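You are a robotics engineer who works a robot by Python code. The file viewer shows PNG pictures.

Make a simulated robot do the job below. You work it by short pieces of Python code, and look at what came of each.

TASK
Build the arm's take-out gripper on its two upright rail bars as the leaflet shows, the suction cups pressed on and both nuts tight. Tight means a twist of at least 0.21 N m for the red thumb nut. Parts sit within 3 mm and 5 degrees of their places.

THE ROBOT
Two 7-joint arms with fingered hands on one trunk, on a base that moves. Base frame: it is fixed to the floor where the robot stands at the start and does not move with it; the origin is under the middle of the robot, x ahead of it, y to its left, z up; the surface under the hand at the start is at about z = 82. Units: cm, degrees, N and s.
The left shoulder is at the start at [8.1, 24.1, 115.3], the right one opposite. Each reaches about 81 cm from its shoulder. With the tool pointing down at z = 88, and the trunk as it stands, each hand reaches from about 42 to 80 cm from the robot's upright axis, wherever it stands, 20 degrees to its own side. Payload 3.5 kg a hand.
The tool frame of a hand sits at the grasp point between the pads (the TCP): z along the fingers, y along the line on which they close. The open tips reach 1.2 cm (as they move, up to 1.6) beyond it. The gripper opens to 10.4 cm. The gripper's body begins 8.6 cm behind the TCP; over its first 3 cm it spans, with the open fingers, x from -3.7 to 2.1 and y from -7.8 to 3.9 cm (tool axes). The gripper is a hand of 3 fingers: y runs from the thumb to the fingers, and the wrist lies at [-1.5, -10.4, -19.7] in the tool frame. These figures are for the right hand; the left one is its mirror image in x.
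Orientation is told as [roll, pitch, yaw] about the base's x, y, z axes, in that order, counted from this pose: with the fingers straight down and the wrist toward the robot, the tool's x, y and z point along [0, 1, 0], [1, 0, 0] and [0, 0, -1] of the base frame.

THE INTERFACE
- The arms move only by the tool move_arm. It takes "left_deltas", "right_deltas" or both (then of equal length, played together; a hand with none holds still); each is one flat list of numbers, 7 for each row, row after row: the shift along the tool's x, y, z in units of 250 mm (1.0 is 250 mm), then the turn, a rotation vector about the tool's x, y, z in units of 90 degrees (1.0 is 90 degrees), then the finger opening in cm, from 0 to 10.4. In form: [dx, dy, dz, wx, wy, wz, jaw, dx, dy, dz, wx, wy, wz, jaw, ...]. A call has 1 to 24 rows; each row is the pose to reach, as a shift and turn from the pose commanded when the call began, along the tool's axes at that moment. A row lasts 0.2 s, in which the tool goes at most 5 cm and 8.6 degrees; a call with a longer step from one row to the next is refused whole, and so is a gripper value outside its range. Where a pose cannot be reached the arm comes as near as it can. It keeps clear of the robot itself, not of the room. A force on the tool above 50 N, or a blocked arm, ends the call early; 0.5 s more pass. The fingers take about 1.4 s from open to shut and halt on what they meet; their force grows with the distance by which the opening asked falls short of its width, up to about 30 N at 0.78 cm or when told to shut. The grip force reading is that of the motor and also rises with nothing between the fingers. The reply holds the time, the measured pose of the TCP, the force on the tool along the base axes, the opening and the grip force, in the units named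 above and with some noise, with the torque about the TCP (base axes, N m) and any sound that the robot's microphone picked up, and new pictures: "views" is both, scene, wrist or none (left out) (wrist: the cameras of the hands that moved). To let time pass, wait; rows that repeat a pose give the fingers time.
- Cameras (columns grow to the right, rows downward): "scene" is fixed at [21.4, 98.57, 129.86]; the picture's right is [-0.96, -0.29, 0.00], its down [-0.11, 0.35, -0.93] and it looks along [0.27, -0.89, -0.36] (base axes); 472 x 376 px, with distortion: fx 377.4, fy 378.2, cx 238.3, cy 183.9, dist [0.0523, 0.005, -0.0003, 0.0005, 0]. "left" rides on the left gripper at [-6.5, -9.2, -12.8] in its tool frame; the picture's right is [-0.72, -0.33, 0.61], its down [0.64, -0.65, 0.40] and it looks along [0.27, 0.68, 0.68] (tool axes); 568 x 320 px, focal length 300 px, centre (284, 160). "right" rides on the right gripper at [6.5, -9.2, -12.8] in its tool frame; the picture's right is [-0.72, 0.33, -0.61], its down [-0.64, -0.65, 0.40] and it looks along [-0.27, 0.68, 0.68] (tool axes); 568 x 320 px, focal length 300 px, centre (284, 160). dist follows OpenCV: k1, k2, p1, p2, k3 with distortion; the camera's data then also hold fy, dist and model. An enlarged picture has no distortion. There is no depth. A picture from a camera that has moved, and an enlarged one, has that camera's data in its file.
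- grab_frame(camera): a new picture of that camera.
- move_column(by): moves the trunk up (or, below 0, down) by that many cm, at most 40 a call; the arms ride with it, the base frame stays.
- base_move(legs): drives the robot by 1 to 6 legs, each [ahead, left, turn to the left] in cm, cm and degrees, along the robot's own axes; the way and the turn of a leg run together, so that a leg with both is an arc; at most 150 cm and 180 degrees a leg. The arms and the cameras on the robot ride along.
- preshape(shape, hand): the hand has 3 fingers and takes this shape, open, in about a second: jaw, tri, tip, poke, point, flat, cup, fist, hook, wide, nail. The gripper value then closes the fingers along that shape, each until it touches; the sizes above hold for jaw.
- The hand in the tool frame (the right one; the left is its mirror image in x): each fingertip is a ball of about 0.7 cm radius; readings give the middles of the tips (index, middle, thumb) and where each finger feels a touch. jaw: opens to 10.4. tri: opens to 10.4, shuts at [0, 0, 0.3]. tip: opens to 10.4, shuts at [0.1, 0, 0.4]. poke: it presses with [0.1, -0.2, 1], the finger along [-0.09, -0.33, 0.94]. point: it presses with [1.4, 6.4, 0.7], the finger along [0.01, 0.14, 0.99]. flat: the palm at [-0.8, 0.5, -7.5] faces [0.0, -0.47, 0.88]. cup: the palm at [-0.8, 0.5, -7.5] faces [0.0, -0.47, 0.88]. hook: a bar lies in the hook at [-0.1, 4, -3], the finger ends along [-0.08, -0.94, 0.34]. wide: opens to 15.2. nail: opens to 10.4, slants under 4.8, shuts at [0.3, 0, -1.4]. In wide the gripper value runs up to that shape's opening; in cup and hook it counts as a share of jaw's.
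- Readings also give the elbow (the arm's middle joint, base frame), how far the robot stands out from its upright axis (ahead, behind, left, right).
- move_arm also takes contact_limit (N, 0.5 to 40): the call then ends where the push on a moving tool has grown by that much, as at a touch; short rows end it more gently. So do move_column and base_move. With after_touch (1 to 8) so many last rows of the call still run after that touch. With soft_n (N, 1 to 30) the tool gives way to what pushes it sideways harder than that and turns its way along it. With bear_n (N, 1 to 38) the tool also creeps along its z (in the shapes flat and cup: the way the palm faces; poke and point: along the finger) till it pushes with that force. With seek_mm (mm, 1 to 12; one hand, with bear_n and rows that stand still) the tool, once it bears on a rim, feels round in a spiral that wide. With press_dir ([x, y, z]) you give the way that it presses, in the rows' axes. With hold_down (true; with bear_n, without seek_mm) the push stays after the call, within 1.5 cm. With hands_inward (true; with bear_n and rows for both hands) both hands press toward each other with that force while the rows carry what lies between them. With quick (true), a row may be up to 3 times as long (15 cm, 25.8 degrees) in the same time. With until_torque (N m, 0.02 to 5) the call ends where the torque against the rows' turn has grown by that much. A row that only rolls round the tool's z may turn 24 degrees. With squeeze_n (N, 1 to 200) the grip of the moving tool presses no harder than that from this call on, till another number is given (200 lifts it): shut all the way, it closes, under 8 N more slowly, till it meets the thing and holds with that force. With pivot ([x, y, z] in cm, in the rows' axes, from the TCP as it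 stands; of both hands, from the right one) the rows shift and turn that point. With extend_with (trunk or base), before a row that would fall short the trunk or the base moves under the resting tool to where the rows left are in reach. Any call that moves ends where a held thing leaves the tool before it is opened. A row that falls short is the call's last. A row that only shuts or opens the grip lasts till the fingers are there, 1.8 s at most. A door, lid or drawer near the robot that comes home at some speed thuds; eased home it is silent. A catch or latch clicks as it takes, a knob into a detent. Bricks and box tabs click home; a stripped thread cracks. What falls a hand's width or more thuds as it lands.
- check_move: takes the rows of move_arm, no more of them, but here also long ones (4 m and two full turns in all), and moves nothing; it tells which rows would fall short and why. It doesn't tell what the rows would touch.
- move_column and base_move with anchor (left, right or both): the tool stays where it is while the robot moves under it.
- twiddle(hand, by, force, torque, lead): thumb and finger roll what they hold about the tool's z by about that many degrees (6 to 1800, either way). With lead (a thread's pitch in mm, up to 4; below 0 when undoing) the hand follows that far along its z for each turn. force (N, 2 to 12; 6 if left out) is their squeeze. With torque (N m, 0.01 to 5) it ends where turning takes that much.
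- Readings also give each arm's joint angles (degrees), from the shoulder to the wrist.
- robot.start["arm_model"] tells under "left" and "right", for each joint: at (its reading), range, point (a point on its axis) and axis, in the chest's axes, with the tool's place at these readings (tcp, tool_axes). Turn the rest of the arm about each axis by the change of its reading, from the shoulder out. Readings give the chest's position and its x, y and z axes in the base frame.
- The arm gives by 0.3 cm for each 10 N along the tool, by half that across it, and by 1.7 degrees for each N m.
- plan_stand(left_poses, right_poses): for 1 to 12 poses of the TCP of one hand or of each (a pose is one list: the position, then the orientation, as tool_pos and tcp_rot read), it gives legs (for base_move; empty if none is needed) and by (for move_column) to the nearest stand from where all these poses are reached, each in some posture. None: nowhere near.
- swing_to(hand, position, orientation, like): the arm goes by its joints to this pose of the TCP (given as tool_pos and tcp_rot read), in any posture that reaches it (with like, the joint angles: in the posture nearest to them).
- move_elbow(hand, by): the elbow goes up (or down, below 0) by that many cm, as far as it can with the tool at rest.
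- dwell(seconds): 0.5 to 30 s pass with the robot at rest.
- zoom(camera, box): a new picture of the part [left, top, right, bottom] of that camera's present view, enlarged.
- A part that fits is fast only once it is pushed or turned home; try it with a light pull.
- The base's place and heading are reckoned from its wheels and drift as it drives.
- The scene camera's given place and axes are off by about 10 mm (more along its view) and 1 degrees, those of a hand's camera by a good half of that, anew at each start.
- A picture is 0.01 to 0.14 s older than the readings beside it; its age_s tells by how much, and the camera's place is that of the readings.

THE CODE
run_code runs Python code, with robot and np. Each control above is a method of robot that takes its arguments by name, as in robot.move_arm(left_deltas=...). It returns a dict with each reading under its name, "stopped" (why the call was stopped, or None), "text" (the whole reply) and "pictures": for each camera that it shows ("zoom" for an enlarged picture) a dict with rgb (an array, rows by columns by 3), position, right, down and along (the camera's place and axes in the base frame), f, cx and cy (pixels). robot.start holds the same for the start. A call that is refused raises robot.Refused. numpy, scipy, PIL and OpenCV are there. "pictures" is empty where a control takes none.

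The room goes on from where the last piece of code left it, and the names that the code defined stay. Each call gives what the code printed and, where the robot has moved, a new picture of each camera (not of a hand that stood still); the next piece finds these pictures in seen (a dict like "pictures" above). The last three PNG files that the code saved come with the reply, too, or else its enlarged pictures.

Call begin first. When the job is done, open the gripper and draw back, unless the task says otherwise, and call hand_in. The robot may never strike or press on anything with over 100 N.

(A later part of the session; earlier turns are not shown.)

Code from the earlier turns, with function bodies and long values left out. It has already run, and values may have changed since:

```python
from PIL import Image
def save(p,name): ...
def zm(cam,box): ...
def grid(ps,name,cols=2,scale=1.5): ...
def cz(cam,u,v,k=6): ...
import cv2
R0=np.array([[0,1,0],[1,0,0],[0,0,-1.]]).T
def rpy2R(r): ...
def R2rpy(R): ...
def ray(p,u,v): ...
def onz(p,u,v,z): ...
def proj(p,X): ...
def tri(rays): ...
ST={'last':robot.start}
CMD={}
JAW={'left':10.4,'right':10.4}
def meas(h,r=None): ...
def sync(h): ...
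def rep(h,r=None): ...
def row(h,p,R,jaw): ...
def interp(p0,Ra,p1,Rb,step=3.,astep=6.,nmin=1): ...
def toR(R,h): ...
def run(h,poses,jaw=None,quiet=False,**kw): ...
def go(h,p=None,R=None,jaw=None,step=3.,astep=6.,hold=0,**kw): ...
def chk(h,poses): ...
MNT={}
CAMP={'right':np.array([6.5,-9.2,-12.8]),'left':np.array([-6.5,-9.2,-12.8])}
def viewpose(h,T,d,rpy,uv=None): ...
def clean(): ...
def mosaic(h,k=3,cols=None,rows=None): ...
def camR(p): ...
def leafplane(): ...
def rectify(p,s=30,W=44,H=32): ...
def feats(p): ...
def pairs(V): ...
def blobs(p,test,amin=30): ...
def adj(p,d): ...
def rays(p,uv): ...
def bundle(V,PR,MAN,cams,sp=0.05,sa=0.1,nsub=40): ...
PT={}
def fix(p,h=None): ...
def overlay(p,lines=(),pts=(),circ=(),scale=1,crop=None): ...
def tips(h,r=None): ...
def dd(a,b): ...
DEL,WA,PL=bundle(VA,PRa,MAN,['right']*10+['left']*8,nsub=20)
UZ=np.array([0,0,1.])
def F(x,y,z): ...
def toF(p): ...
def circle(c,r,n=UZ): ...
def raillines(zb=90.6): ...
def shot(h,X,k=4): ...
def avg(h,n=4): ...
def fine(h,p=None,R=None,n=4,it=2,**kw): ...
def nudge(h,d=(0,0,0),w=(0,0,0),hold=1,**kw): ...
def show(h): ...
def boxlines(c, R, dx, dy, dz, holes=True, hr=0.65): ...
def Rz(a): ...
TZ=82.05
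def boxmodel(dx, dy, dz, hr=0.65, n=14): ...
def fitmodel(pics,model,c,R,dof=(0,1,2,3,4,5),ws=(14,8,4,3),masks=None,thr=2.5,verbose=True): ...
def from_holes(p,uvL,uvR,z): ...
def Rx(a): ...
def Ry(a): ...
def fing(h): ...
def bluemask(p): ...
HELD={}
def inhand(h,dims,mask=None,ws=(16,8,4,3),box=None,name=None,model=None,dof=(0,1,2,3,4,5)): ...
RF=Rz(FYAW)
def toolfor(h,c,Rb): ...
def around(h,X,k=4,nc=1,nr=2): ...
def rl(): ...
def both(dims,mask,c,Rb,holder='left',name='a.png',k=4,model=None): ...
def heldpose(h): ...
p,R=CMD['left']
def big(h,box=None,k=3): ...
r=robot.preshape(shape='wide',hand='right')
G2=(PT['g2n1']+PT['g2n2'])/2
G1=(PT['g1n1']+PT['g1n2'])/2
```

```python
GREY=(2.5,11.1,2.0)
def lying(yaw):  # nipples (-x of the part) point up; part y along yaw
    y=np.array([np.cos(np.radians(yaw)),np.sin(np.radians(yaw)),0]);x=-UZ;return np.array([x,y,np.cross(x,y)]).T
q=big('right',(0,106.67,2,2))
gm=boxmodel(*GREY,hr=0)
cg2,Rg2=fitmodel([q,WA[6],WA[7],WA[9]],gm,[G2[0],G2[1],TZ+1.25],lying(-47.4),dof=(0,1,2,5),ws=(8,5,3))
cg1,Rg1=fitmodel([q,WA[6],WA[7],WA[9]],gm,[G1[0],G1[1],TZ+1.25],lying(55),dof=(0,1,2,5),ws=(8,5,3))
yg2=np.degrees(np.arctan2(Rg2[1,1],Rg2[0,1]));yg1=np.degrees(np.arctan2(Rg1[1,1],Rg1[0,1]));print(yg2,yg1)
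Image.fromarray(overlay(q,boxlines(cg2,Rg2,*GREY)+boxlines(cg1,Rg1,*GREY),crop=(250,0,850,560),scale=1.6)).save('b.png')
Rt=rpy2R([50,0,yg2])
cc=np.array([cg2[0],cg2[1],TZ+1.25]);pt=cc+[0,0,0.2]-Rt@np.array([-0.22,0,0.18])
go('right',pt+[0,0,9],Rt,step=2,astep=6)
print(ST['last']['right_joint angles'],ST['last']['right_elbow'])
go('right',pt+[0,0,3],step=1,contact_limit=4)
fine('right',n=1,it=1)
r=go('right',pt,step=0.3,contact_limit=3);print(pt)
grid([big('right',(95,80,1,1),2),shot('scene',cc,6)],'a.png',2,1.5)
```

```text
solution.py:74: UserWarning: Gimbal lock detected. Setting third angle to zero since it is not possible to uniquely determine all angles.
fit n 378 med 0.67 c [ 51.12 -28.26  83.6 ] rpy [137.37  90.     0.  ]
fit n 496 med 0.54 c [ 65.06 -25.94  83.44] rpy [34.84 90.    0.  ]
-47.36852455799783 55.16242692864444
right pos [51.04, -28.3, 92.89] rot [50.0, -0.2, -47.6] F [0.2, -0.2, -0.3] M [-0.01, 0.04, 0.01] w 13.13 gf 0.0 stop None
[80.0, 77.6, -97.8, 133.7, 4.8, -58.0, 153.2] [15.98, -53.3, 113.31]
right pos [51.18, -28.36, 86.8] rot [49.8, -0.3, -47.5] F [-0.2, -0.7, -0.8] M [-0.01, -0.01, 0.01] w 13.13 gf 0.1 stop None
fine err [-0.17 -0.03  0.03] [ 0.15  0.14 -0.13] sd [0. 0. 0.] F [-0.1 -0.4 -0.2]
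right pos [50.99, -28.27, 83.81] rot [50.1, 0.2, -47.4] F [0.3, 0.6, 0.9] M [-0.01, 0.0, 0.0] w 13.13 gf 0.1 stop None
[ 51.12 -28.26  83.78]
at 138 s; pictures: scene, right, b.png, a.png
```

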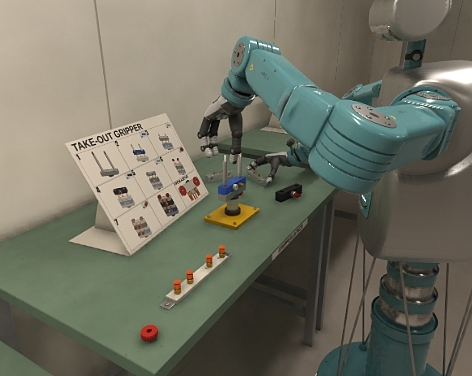

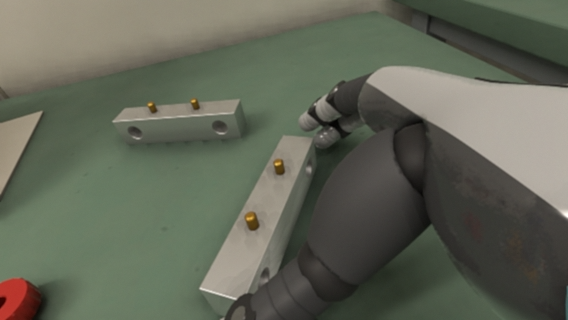

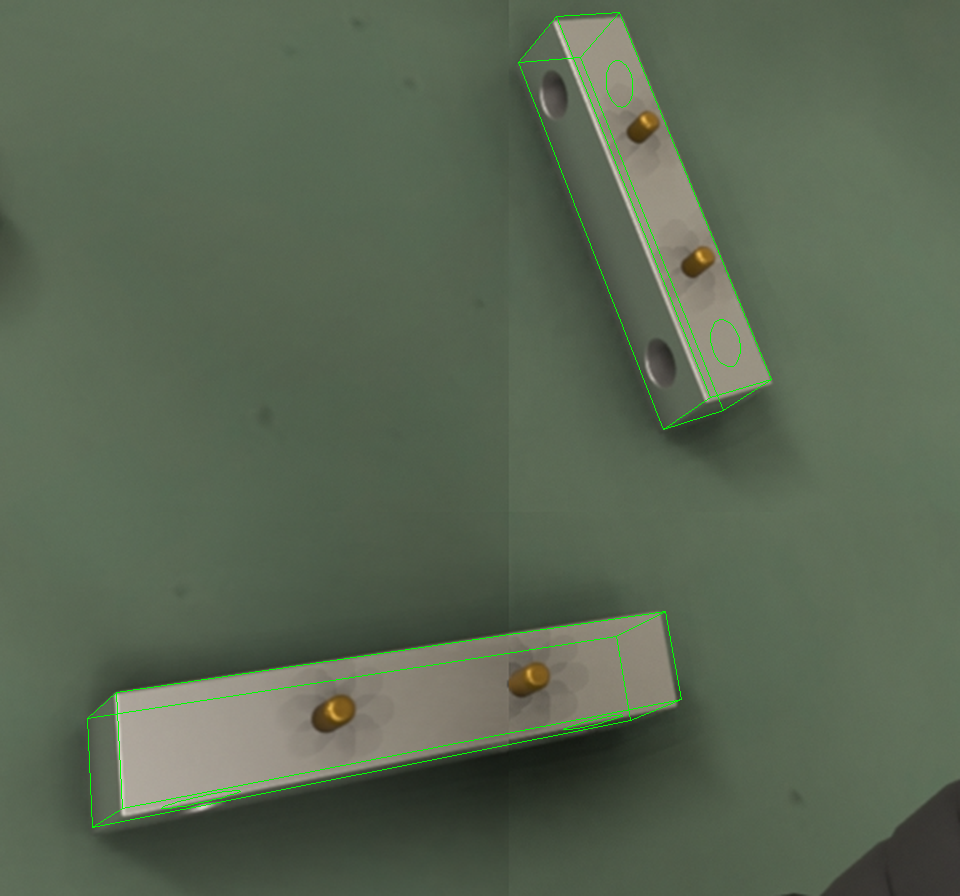

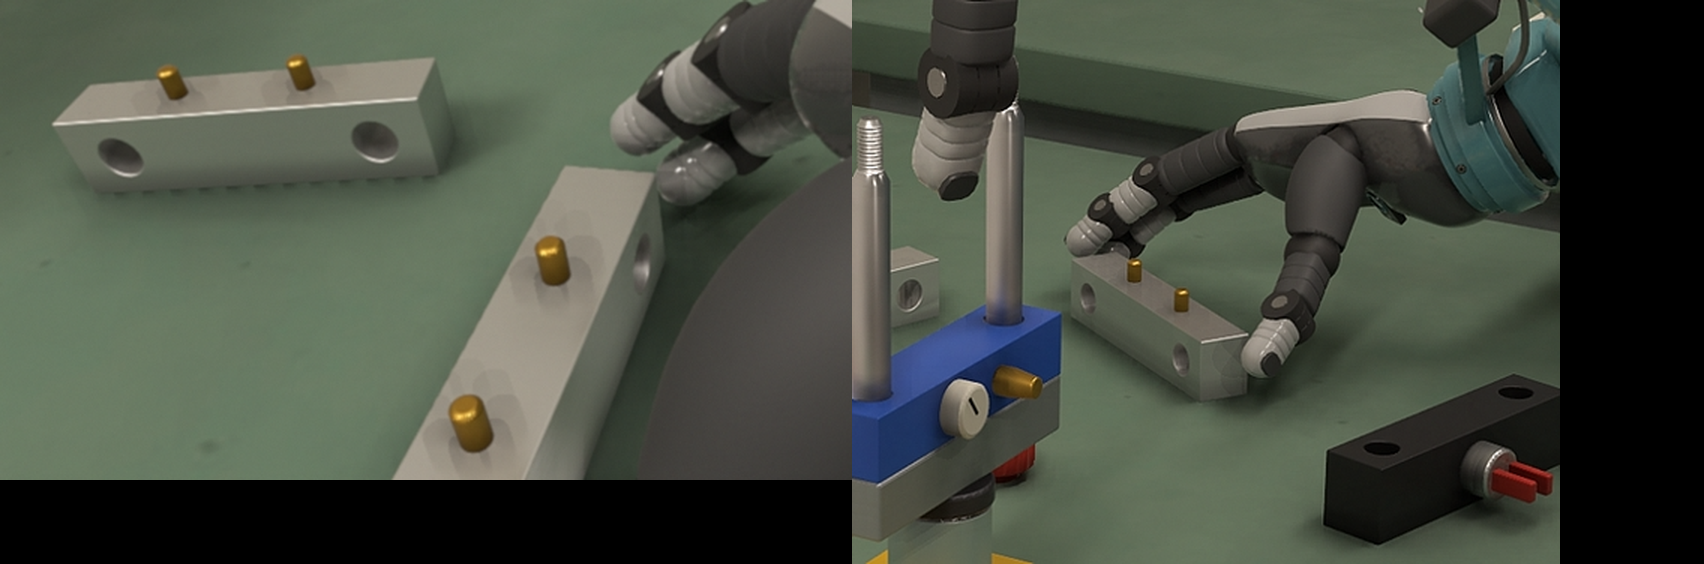

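```python
import warnings;warnings.filterwarnings('ignore')
go('right',jaw=11.9,hold=2)
q=big('right',(60,106.67,2,2))
def handmask(p,h):
    # true where the hand is not
    a=np.asarray(p['rgb']).astype(int);m=(a.max(2)<85).astype(np.uint8)
    m=cv2.morphologyEx(m,cv2.MORPH_OPEN,np.ones((9,9),np.uint8))
    return cv2.dilate(m,np.ones((21,21),np.uint8))==0
c_,R_=fitmodel([q],boxmodel(*GREY),cc,Rg2,dof=(0,1,2,5),masks=[handmask(q,'right')],ws=(14,8,5,3))
t,R=q['tool']
for x in ST['last']['right_fingertips']: print(R_.T@(t+R@np.array(x)-c_))
Image.fromarray(overlay(q,boxlines(c_,R_,*GREY),circ=[(t+R@np.array(x),0.7) for x in ST['last']['right_fingertips']])).save('a.png')
```

```text
right pos [50.99, -28.28, 83.82] rot [50.0, 0.2, -47.6] F [-0.1, 0.1, 0.2] M [-0.03, -0.01, -0.02] w 11.86 gf 0.0 stop None
fit n 70 med 0.06 c [ 50.69 -28.41  84.14] rpy [137.12  90.     0.  ]
[-0.22  6.79 -0.41]
[1.08 6.87 0.6 ]
[ 0.09 -6.55 -0.03]
at 140 s; pictures: scene, right, a.png
```

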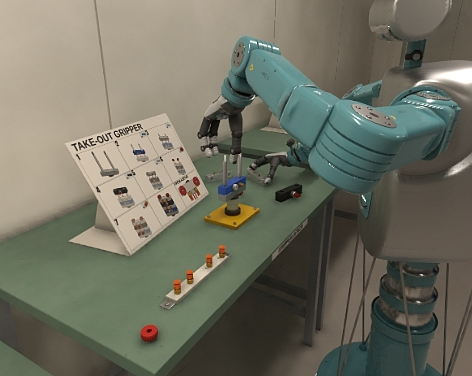

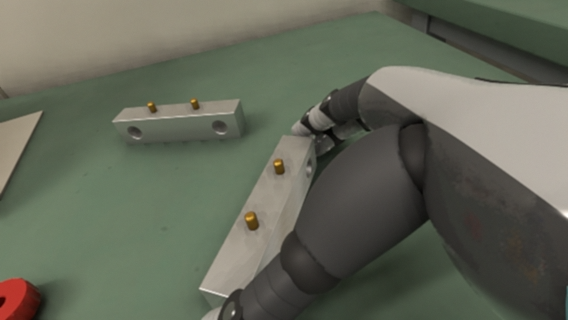

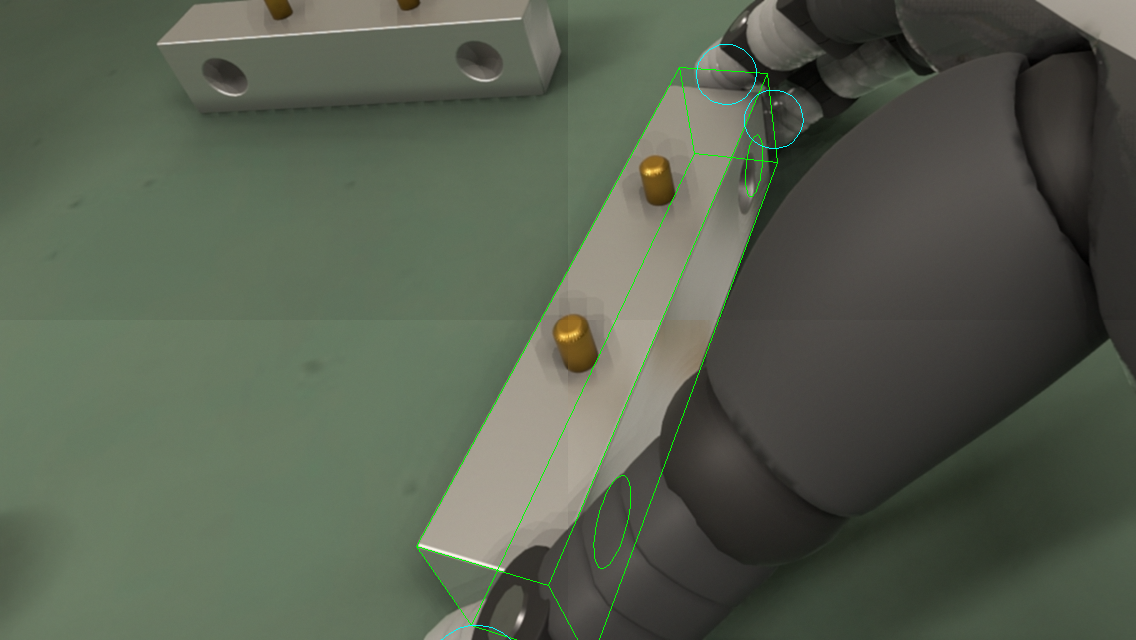

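```python
for zt in (84.55,84.65):
    a_,b_,d_=[onz(q,*uv,zt) for uv in[(672,85),(762,88),(418,545)]]
    print(a_,b_,d_,np.linalg.norm(a_-b_),np.linalg.norm(a_-d_),(b_+d_)/2)
c_,R_=fitmodel([q],boxmodel(*GREY),np.r_[((b_+d_)/2)[:2],83.35],Rg2,dof=(0,1,5),masks=[handmask(q,'right')],ws=(6,4,3))
for x in ST['last']['right_fingertips']: print(R_.T@(t+R@np.array(x)-c_))
Image.fromarray(overlay(q,boxlines(c_,R_,*GREY),crop=(380,0,900,640),scale=1.5)).save('a.png')
```

```text
[ 55.83 -31.8   84.55] [ 54.39 -33.33  84.55] [ 48.23 -23.55  84.55] 2.104882352918575 11.218767031607626 [ 51.31 -28.44  84.55]
[ 55.69 -31.75  84.65] [ 54.27 -33.27  84.65] [ 48.16 -23.56  84.65] 2.0872214989715934 11.124636827258794 [ 51.21 -28.42  84.65]
fit n 46 med 0.1 c [ 51.16 -28.41  83.35] rpy [137.14  90.     0.  ]
[-1.01  6.47 -0.07]
[0.29 6.55 0.94]
[-0.7  -6.87  0.31]
at 140 s; pictures: a.png
```

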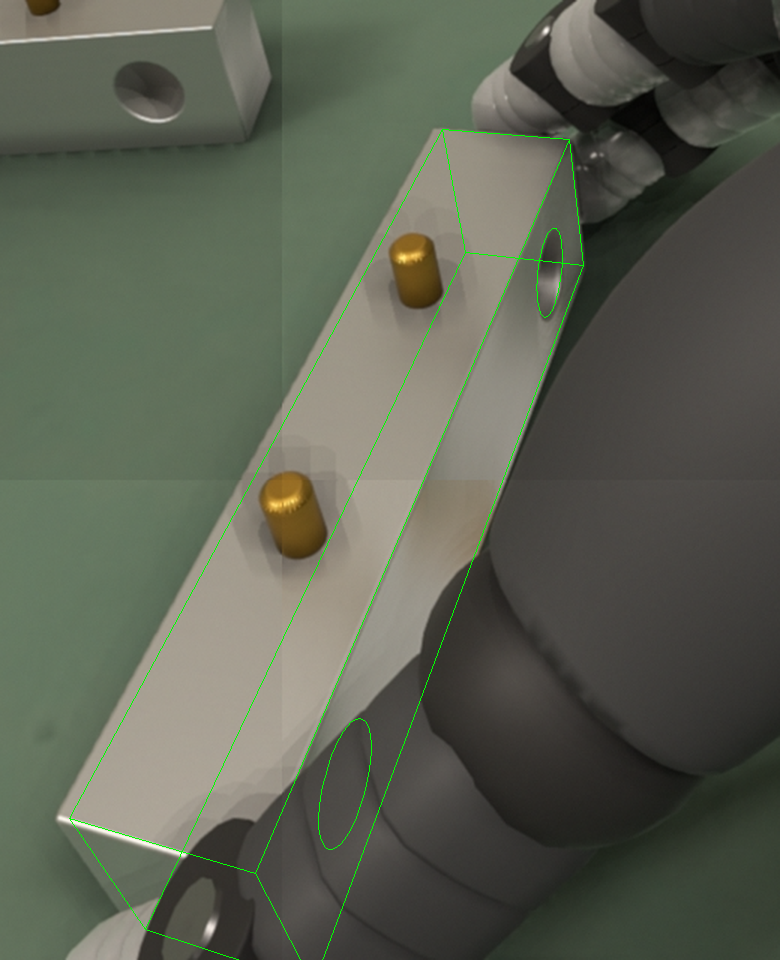

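```python
GREY=(2.5,11.1,2.1)
cg=c_-0.05*R_[:,2]+[0,0,0.03];Rgp=R_
nudge('right',-0.25*R_[:,2]+0.15*R_[:,1]-[0,0,0.04])
go('right',jaw=9,hold=3,squeeze_n=10);fing('right')
t,R=meas('right');HELD['right']=(R.T@(cg-t),R.T@Rgp)
for x in ST['last']['right_fingertips']: print(R_.T@(t+R@np.array(x)-cg))
a=[big('right',(95,80,1,1),2),shot('scene',cc,6)]
go('right',CMD['right'][0]+[0,0,0.7],step=0.2,hold=3);fing('right')
a+=[big('right',(95,80,1,1),2),shot('scene',cc,6)]
grid(a,'a.png',2,1.3)
```

```text
right pos [51.2, -28.12, 83.91] rot [50.1, -0.1, -47.5] F [-1.7, 0.4, 2.8] M [-0.17, -0.13, -0.05] w 10.96 gf 10.4 stop None
tips [[0.68, 6.31, 0.08], [-1.12, 6.19, 0.17], [0.02, -6.04, 0.0]] touch [[0.49, 5.73, -0.45], [-1.16, 5.7, 0.21], [0.02, -5.47, -0.93]] w 10.96 gf 10.4 mean [-0.51, 0.3, 1.3]
[-1.01  6.13 -0.64]
[0.43 6.   0.45]
[-0.53 -6.22 -0.23]
right pos [51.17, -28.37, 84.47] rot [50.0, 0.2, -47.5] F [-0.3, 0.5, -1.2] M [-0.01, -0.02, 0.03] w 11.13 gf 10.0 stop None
tips [[0.6, 6.22, 0.09], [-1.12, 6.19, 0.17], [0.04, -5.95, -0.04]] touch [[0.49, 5.69, 0.21], [-1.05, 5.73, 0.16], [-0.01, -5.39, -0.68]] w 11.13 gf 10.0 mean [0.22, -0.1, -1.16]
at 144 s; pictures: scene, right, a.png
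```

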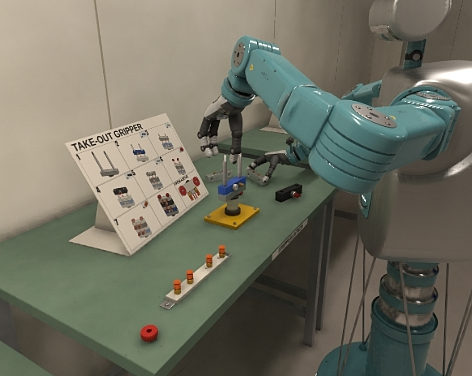

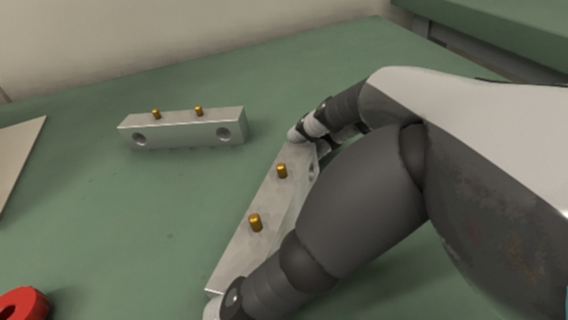

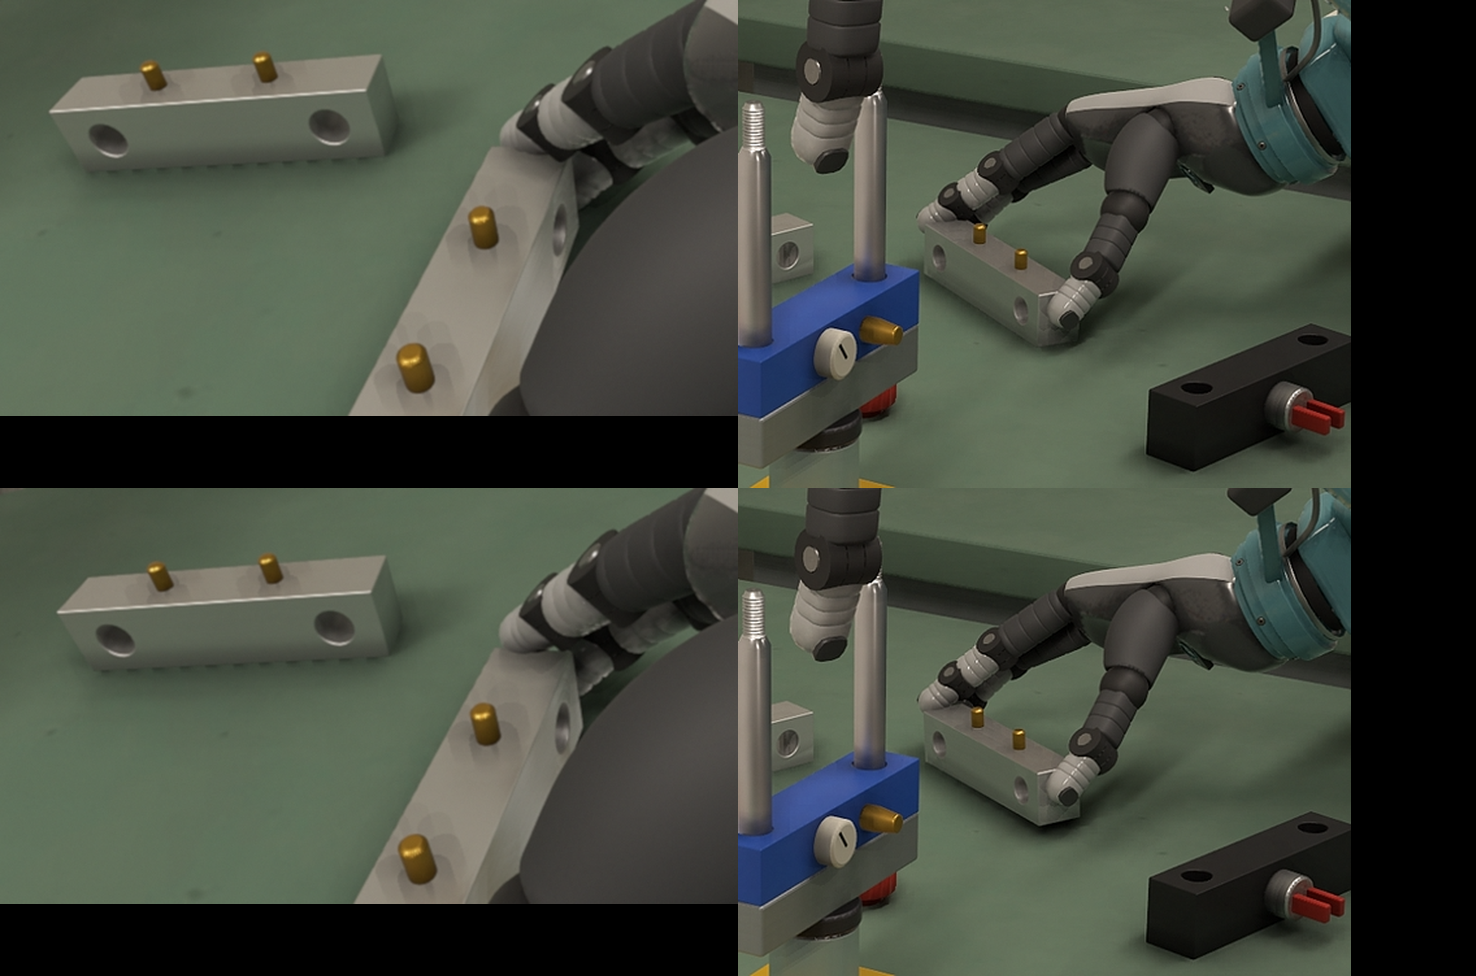

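```python
def path(h,keys,step=1.5,astep=4,**kw):
    ps=[];p0,Ra=CMD[h]
    for p,R in keys:
        R=toR(R,h);p=np.array(p,float);ps+=interp(p0,Ra,p,R,step,astep);p0,Ra=p,R
    return run(h,ps,**kw)
p=CMD['right'][0]
r=path('right',[([p[0],p[1],85.3],[50,0,yg2]),([50.5,-28.3,85.3],[25,0,-35]),([49.5,-28.3,85.3],[0,0,-10])])
fing('right')
q,c,Rb1=inhand('right',GREY,lambda p:handmask(p,'right'),name='a.png',box=(60,106.67,2,2))
grid([shot('scene',c,6)],'b.png',1,1.5)
```

```text
right pos [49.23, -28.5, 85.45] rot [0.0, 0.4, -10.1] F [0.7, 0.3, -2.7] M [-0.02, 0.01, -0.02] w 9.55 gf 9.6 stop None
tips [[0.53, 5.42, 0.48], [-1.07, 6.41, 0.29], [0.01, -5.83, 0.21]] touch [[-0.03, 5.33, 0.67], [-1.16, 5.97, 0.17], [-0.07, -5.15, -0.9]] w 9.55 gf 9.6 mean None
fit n 31 med 0.05 c [ 49.32 -28.63  85.58] rpy [  -1.31   43.37 -102.1 ]
in hand [-0.05  0.02 -0.15] rot change [ 3.5  -0.43 -1.41]
at 147 s; pictures: scene, right, a.png, b.png
```

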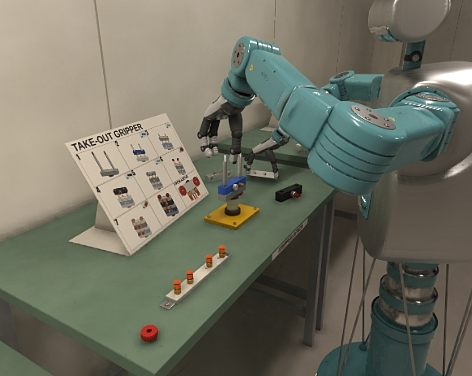

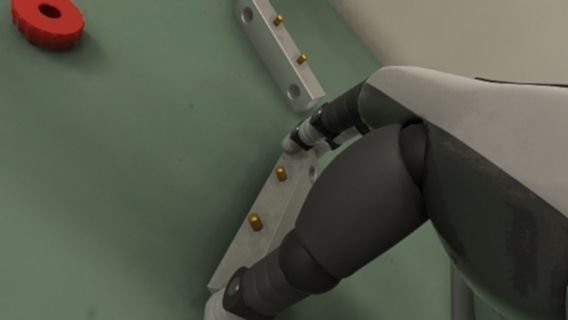

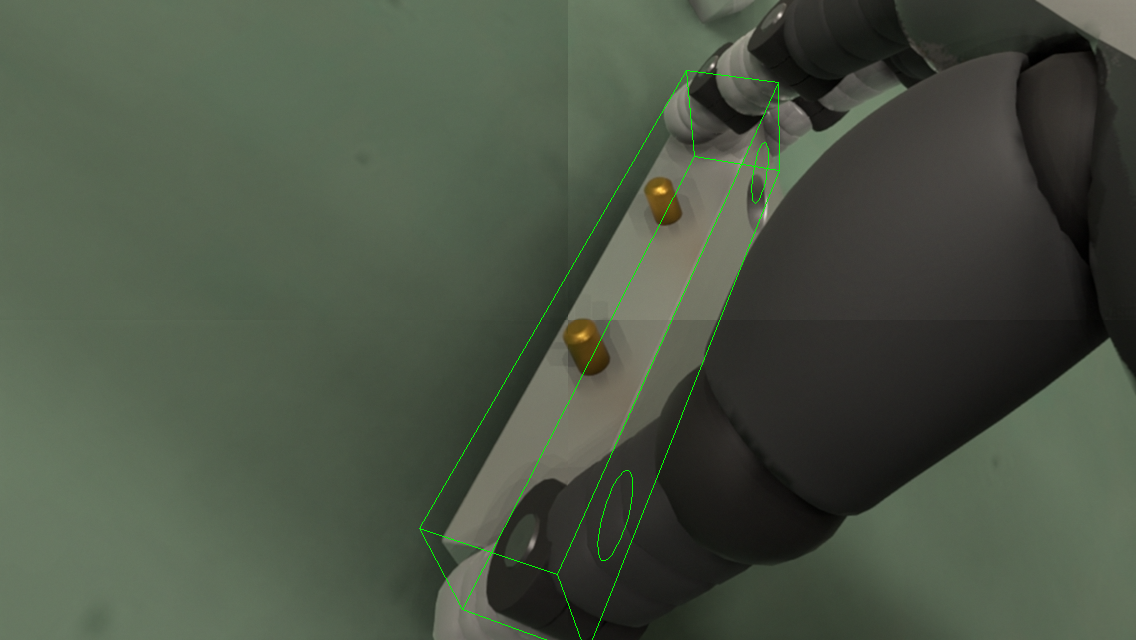

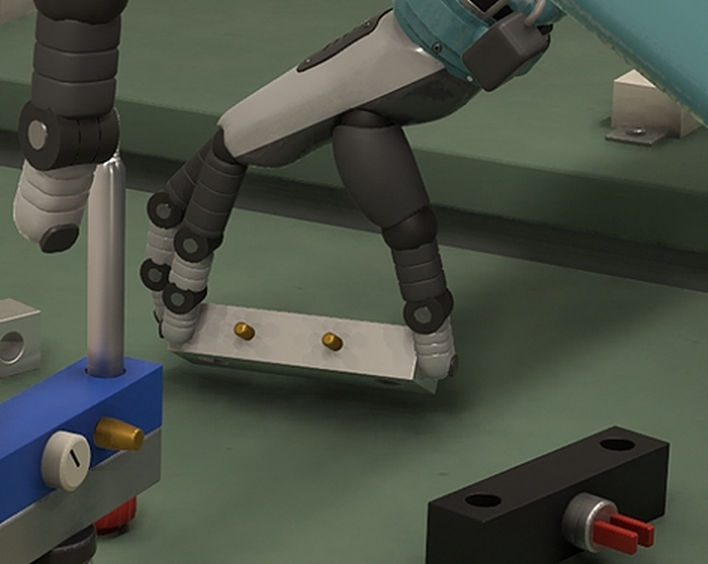

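```python
r=path('right',[([49.5,-28.3,84.6],[-8,0,-5]),([49.5,-28.3,84.4],[-25,0,10]),([49.5,-28.3,84.2],[-40,0,20])],contact_limit=5)
fing('right')
q=big('right',(60,106.67,2,2));save(q,'a.png')
grid([shot('scene',[49.5,-28.3,84],6)],'b.png',1,1.5)
```

```text
right pos [49.36, -28.3, 84.22] rot [-40.0, 0.1, 20.0] F [0.0, 0.1, -1.5] M [0.0, 0.05, -0.05] w 9.51 gf 9.7 stop None
tips [[0.61, 5.35, 0.46], [-1.07, 6.41, 0.29], [-0.11, -5.8, 0.11]] touch [[0.14, 5.44, 0.83], [-1.11, 5.97, 0.17], [-0.07, -5.09, -0.92]] w 9.51 gf 9.7 mean None
at 151 s; pictures: scene, right, a.png, b.png
```

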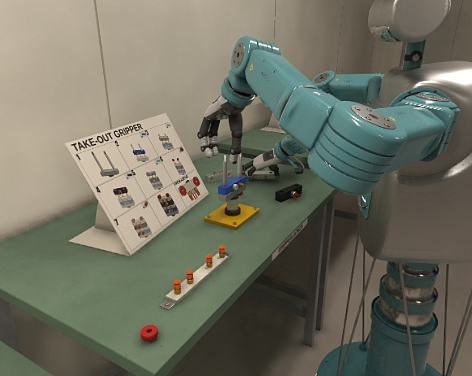

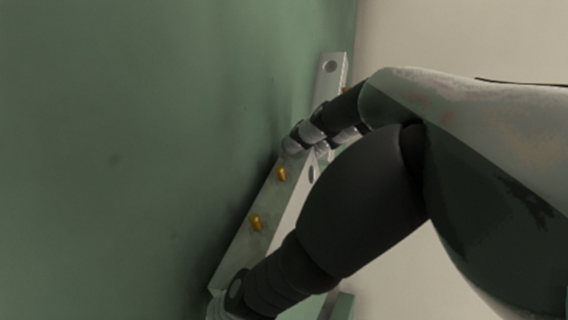

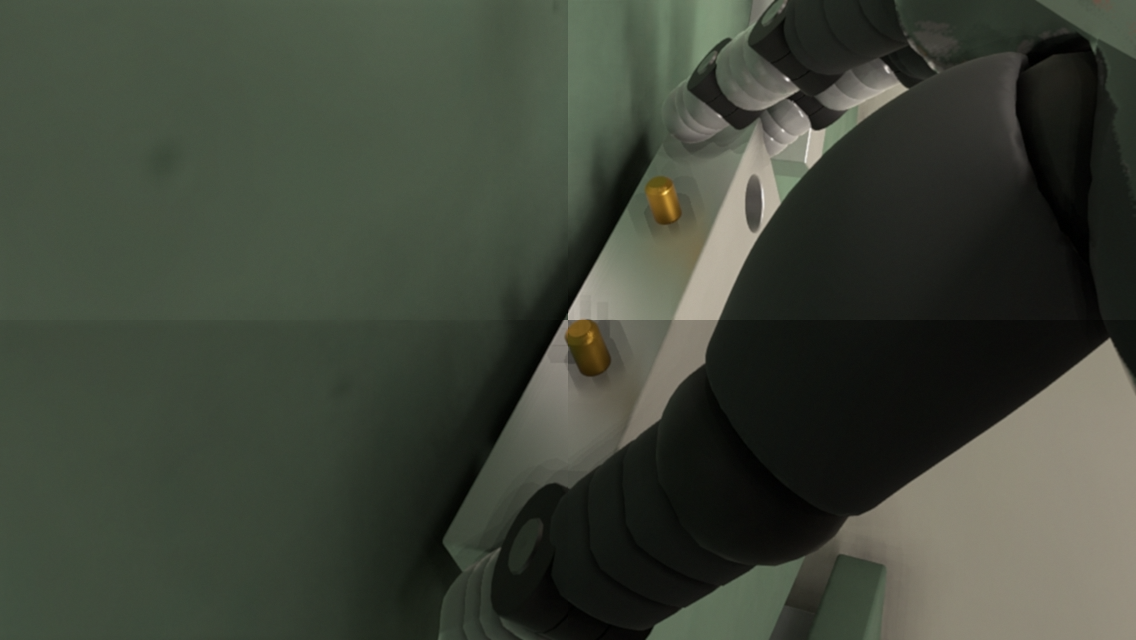

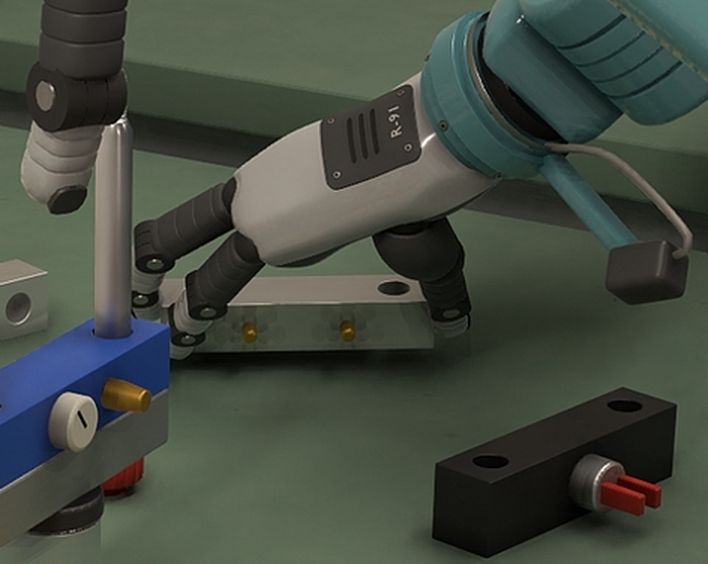

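```python
r=path('right',[([49.5,-28.3,84.3],[-40,0,55])],contact_limit=5);fing('right')
if not r['stopped']:
    r=go('right',[49.5,-28.3,83.0],step=0.1,contact_limit=2.5)
avg('right',1);fing('right')
grid([big('right',(95,80,1,1),2),shot('scene',[49.5,-28.3,84],6)],'b.png',2,1.5)
```

```text
right pos [49.34, -28.32, 84.31] rot [-39.6, 0.1, 54.8] F [-0.2, 0.2, -1.1] M [-0.01, -0.01, 0.02] w 10.14 gf 9.8 stop None
tips [[0.61, 5.35, 0.46], [-1.07, 6.41, 0.29], [0.02, -6.04, 0.2]] touch [[0.11, 5.44, 0.77], [-1.06, 5.89, 0.38], [-0.17, -5.16, -0.7]] w 10.14 gf 9.8 mean None
right pos [49.37, -28.32, 83.39] rot [-39.5, -0.1, 54.8] F [-0.9, 0.6, -0.7] M [0.05, -0.02, 0.01] w 10.13 gf 9.5 stop stopped in row 13 (right hand): the force on the tool changed by as much as was asked; the commanded pose now lies on the row's line, as far along as the tool got
tips [[0.61, 5.35, 0.46], [-1.23, 6.46, 0.31], [-0.04, -6.05, 0.16]] touch [[0.15, 5.67, 0.77], [-1.11, 5.9, 0.29], [-0.24, -5.18, -0.53]] w 9.92 gf 9.8 mean [-0.32, -0.13, 0.5]
at 156 s; pictures: scene, right, b.png
```

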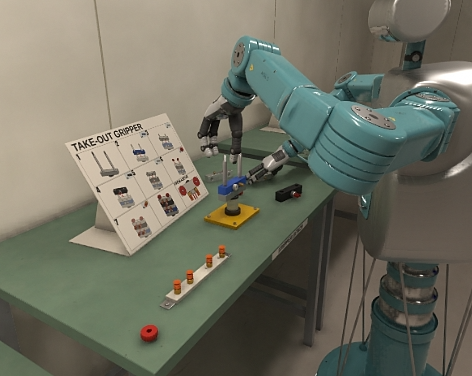

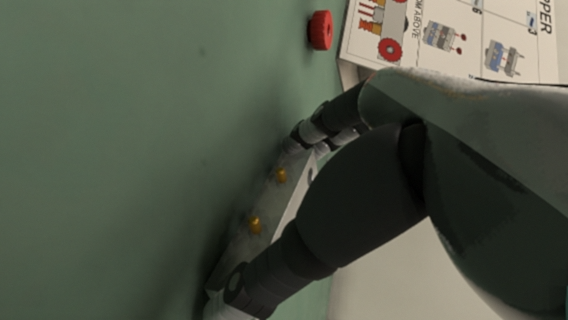

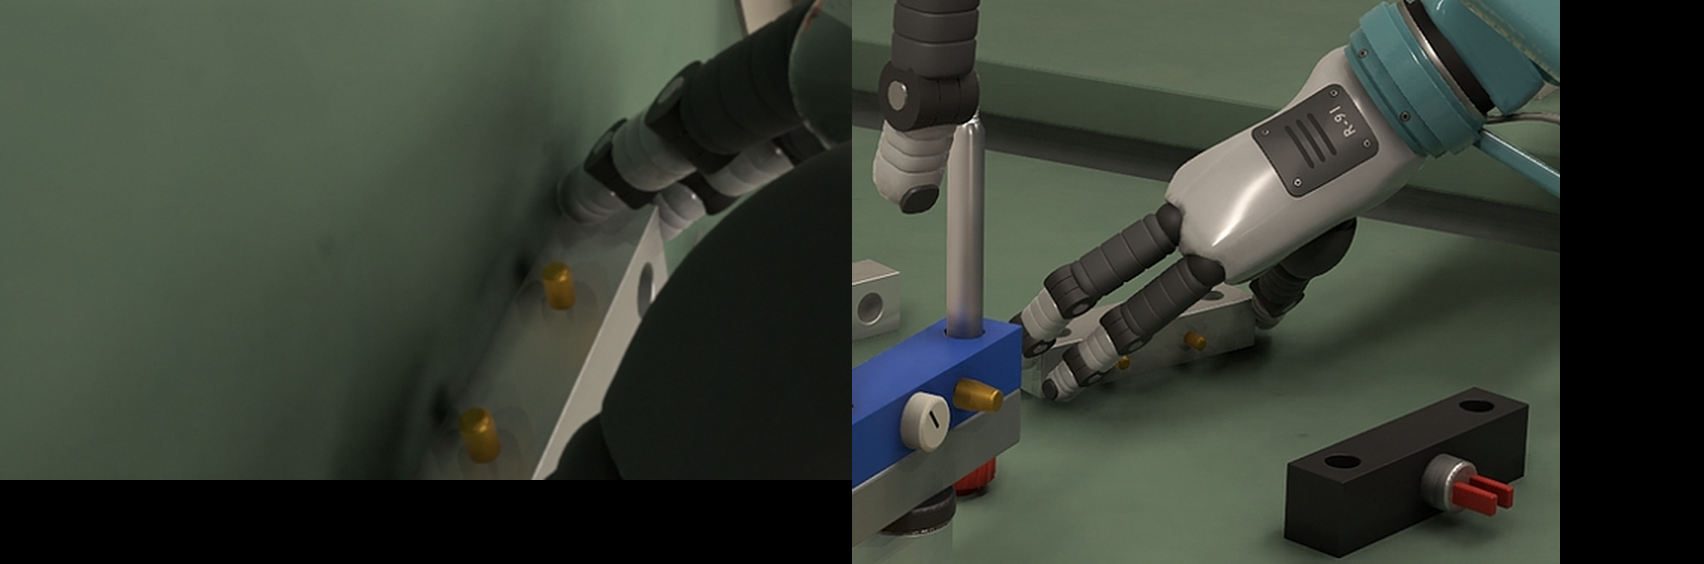

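```python
go('right',jaw=13.2,hold=4)
p,R=CMD['right']
go('right',p+[0,0,7],step=1,contact_limit=5)
go('right',[47,-30,96],[0,0,-30],step=2,astep=6)
r=robot.preshape(shape='jaw',hand='right');ST['last']=r;JAW['right']=10.4
go('right',jaw=5,hold=3)
p,R=viewpose('right',[49.5,-28.3,83],26,[0,5,-35],(170,190));print(p)
go('right',p,R,hold=1)
q=big('right',(0,106.67,2,2));save(q,'a.png')
```

```text
right pos [49.37, -28.31, 83.39] rot [-39.5, 0.0, 54.7] F [0.1, 0.8, -0.1] M [0.02, 0.0, -0.01] w 13.14 gf 0.2 stop None
right pos [49.46, -28.21, 90.4] rot [-39.5, 0.0, 54.8] F [0.8, -0.1, 0.2] M [0.03, -0.02, 0.0] w 13.14 gf 0.0 stop None
right pos [46.89, -29.9, 95.95] rot [-0.2, -0.1, -29.8] F [-0.3, -0.2, 0.2] M [-0.01, -0.02, -0.03] w 13.14 gf 0.1 stop None
right pos [46.91, -29.88, 95.94] rot [-0.2, -0.1, -29.7] F [0.0, -0.3, -0.6] M [-0.01, 0.01, -0.02] w 4.91 gf 0.0 stop None
[ 45.08 -31.39  93.45]
right pos [45.0, -31.4, 93.39] rot [-0.3, 4.7, -34.8] F [-0.6, -1.2, 0.3] M [0.01, 0.0, 0.04] w 4.91 gf 0.1 stop None
at 169 s; pictures: scene, right, a.png
```

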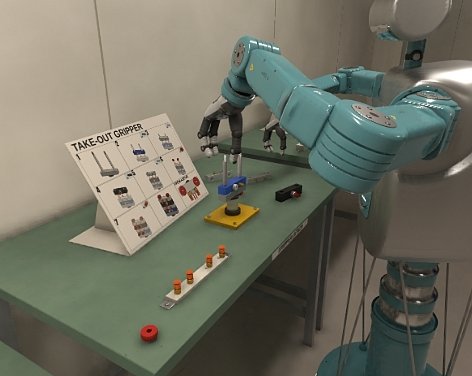

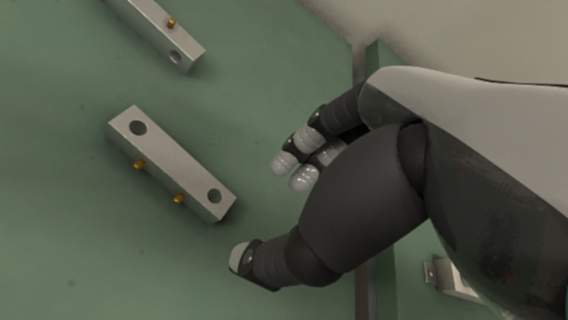

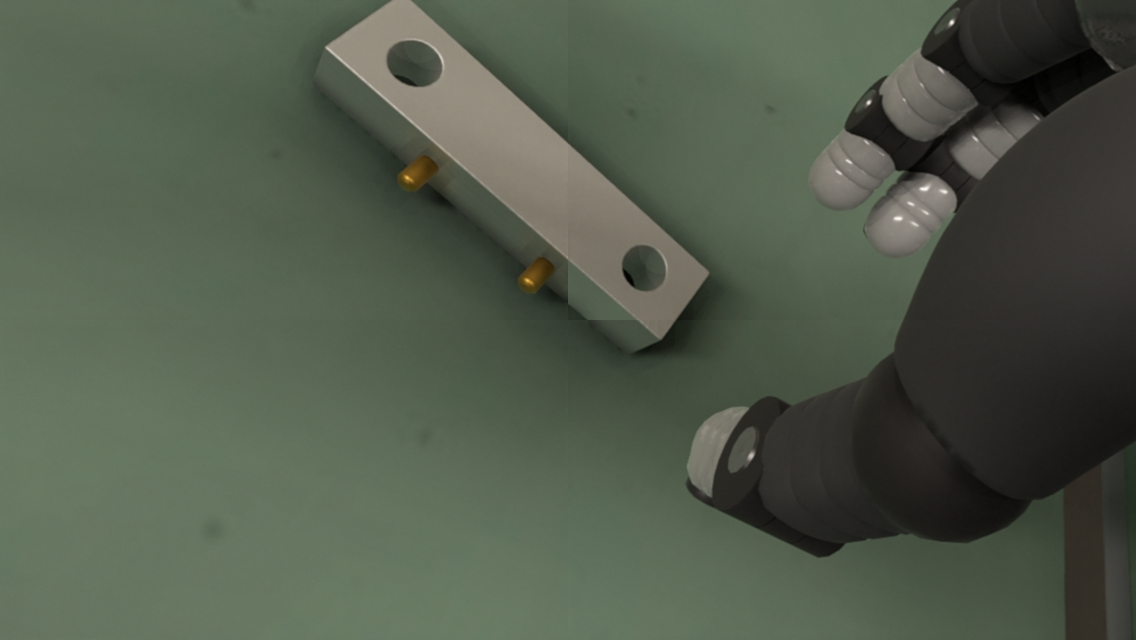

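```python
c,Rb=from_holes(q,(414.5,63),(645,267.5),TZ+2.15)
c,Rb=fitmodel([q],boxmodel(*GREY),c-[0,0,1.05],Rb,dof=(0,1,2,5),ws=(6,4,3))
def pick_block(h,cb,Rb,off,open_=4.6,sq=12,tilt=0):
    Rg=Rb@Rx(tilt)@R0;pg=cb+Rb@np.array(off)
    print(chk(h,[(pg+[0,0,5],Rg),(pg,Rg),(pg+[0,0,22],Rg)]).split('\n')[0])
    go(h,pg+[0,0,6],Rg,jaw=open_,hold=1,quiet=True)
    fine(h,pg+[0,0,3.],n=1,it=1)
    r=go(h,pg,step=0.4,contact_limit=3)
    if r['stopped']: return False
    go(h,jaw=0,hold=3,squeeze_n=sq);fing(h)
    HELD[h]=(Rg.T@(cb-pg),Rg.T@Rb)
    r=go(h,CMD[h][0]+[0,0,0.7],step=0.2,hold=3);fing(h)
    return not r['stopped']
cb=np.array([c[0],c[1],TZ+1.05])
ok=pick_block('right',cb,Rb,(0,0.4,0.28),open_=5.2)
grid([big('right',(95,80,1,1),2),shot('scene',cb,6)],'b.png',2,1.5)
```

```text
hole dist 7.987833317510358
fit n 158 med 0.51 c [ 50.57 -29.14  83.23] rpy [  0.    0.  -38.5]
every row is in reach
fine err [ 0.13 -0.07 -0.14] [-0.2  -0.09  0.2 ] sd [0. 0. 0.] F [-0.6  0.1  0.1]
right pos [50.92, -28.8, 83.26] rot [-0.1, -0.2, -38.3] F [-1.0, 0.2, 0.3] M [0.0, 0.0, 0.01] w 5.1 gf 0.1 stop None
right pos [50.93, -28.8, 83.28] rot [-0.1, -0.2, -38.3] F [-0.2, -0.4, 1.0] M [-0.03, -0.03, 0.01] w 2.1 gf 12.2 stop None
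tips [[0.51, 1.59, 0.4], [-1.1, 1.52, 0.45], [0.05, -1.99, 0.27]] touch [[0.6, 1.15, 0.37], [-1.02, 1.08, 0.35], [-0.05, -1.51, 0.23]] w 2.1 gf 12.2 mean [0.02, -0.07, -0.11]
right pos [51.06, -28.83, 84.05] rot [-0.1, -0.2, -38.3] F [0.4, -0.2, -2.5] M [0.03, 0.03, 0.0] w 2.1 gf 11.7 stop None
tips [[0.51, 1.59, 0.4], [-1.1, 1.52, 0.45], [0.05, -1.99, 0.27]] touch [[0.63, 1.06, 0.41], [-1.07, 1.14, 0.41], [0.02, -1.47, 0.28]] w 2.1 gf 11.7 mean [-0.07, -0.13, -1.31]
at 178 s; pictures: scene, right, b.png
```

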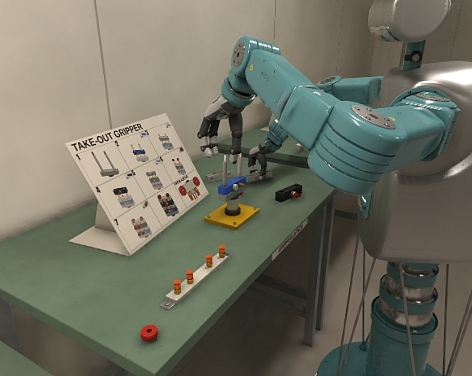

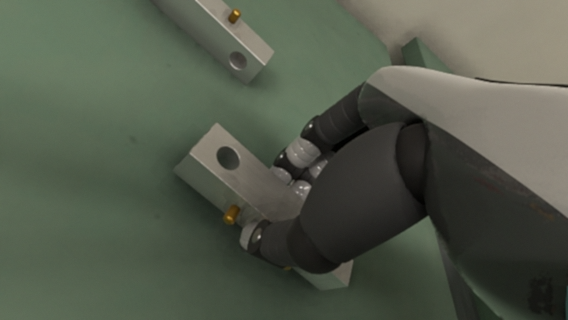

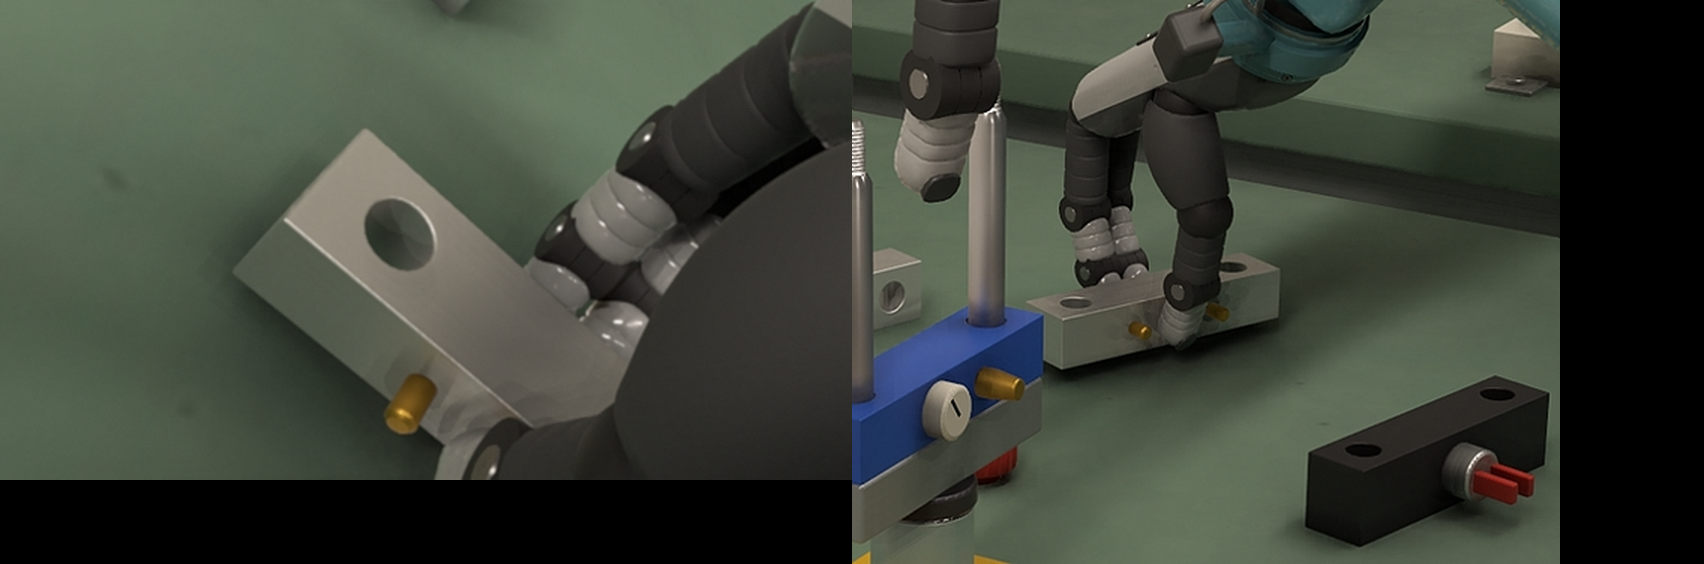

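```python
p,R=CMD['right'];go('right',p+[0,0,4],step=0.7,hold=1)
hm=lambda p:handmask(p,'right')
q,c,Rb1=inhand('right',GREY,hm,name='a.png')
OBSL=viewpose('left',F(0,0,100),36,[-10,-25,-62],(398,100));print(OBSL[0],toF(OBSL[0]),chk('left',[OBSL]).split('\n')[0])
go('left',*OBSL,step=3,astep=7)
go('right',[p[0],p[1],106],step=2)
p,R=toolfor('right',F(0,0,105.3),RF);print(chk('right',[(p,R),(p-[0,0,11],R)]).split('\n')[0])
go('right',p,R,step=2,astep=5,hold=2);fing('right')
q,c,Rb1=inhand('right',GREY,hm);print(toF(c))
p,R=toolfor('right',F(0,0,103.7),RF);go('right',p,R,step=0.7,hold=2)
c,Rb1=both(GREY,hm,*heldpose('right'),holder='right',name='b.png')
```

```text
right pos [50.87, -28.74, 88.08] rot [-0.1, -0.3, -38.6] F [-0.6, -0.2, -1.4] M [-0.02, 0.0, -0.01] w 2.1 gf 11.9 stop None
fit n 48 med 0.02 c [ 50.49 -28.78  88.2 ] rpy [ -0.93  -0.14 -40.35]
in hand [-0.17 -0.34 -0.09] rot change [-0.58  0.71 -1.64]
[ 54.25  24.66 105.63] [ -2.02  22.02 105.63] every row is in reach
left pos [53.98, 24.56, 105.84] rot [-9.6, -25.4, -61.8] F [-0.2, -0.2, -0.2] M [-0.02, -0.01, 0.01] w 4.98 gf 0.0 stop None
right pos [50.97, -28.78, 106.1] rot [-0.1, -0.3, -38.6] F [0.2, -0.2, -1.1] M [0.0, -0.01, -0.01] w 2.07 gf 11.9 stop None
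every row is in reach
right pos [51.31, 2.96, 105.11] rot [0.9, -0.3, -12.5] F [-0.7, 0.1, -2.3] M [0.01, -0.05, 0.01] w 2.04 gf 11.9 stop None
tips [[0.51, 1.59, 0.4], [-1.1, 1.52, 0.45], [0.05, -1.99, 0.27]] touch [[0.49, 1.11, 0.41], [-1.1, 1.14, 0.41], [-0.01, -1.47, 0.25]] w 2.04 gf 11.9 mean [-0.01, -0.03, -1.6]
fit n 64 med 0.09 c [ 51.07   2.75 105.16] rpy [  2.64  -0.23 -12.29]
in hand [-0.14 -0.24  0.03] rot change [ 2.49 -0.68  1.81]
[  0.29  -0.01 105.16]
right pos [51.26, 2.98, 103.6] rot [-1.7, -0.1, -14.6] F [-0.2, 0.1, -1.6] M [-0.01, 0.02, -0.02] w 2.04 gf 12.0 stop None
[  0.05   0.01 103.75] [-0.22  0.01 -0.51]
[ -0.18   0.65 103.83] [-0.78 -0.41 -0.34]
[  0.15   0.   103.63] [-1.77 -1.   -1.8 ]
at 189 s; pictures: scene, right, left, a.png, b.png
```

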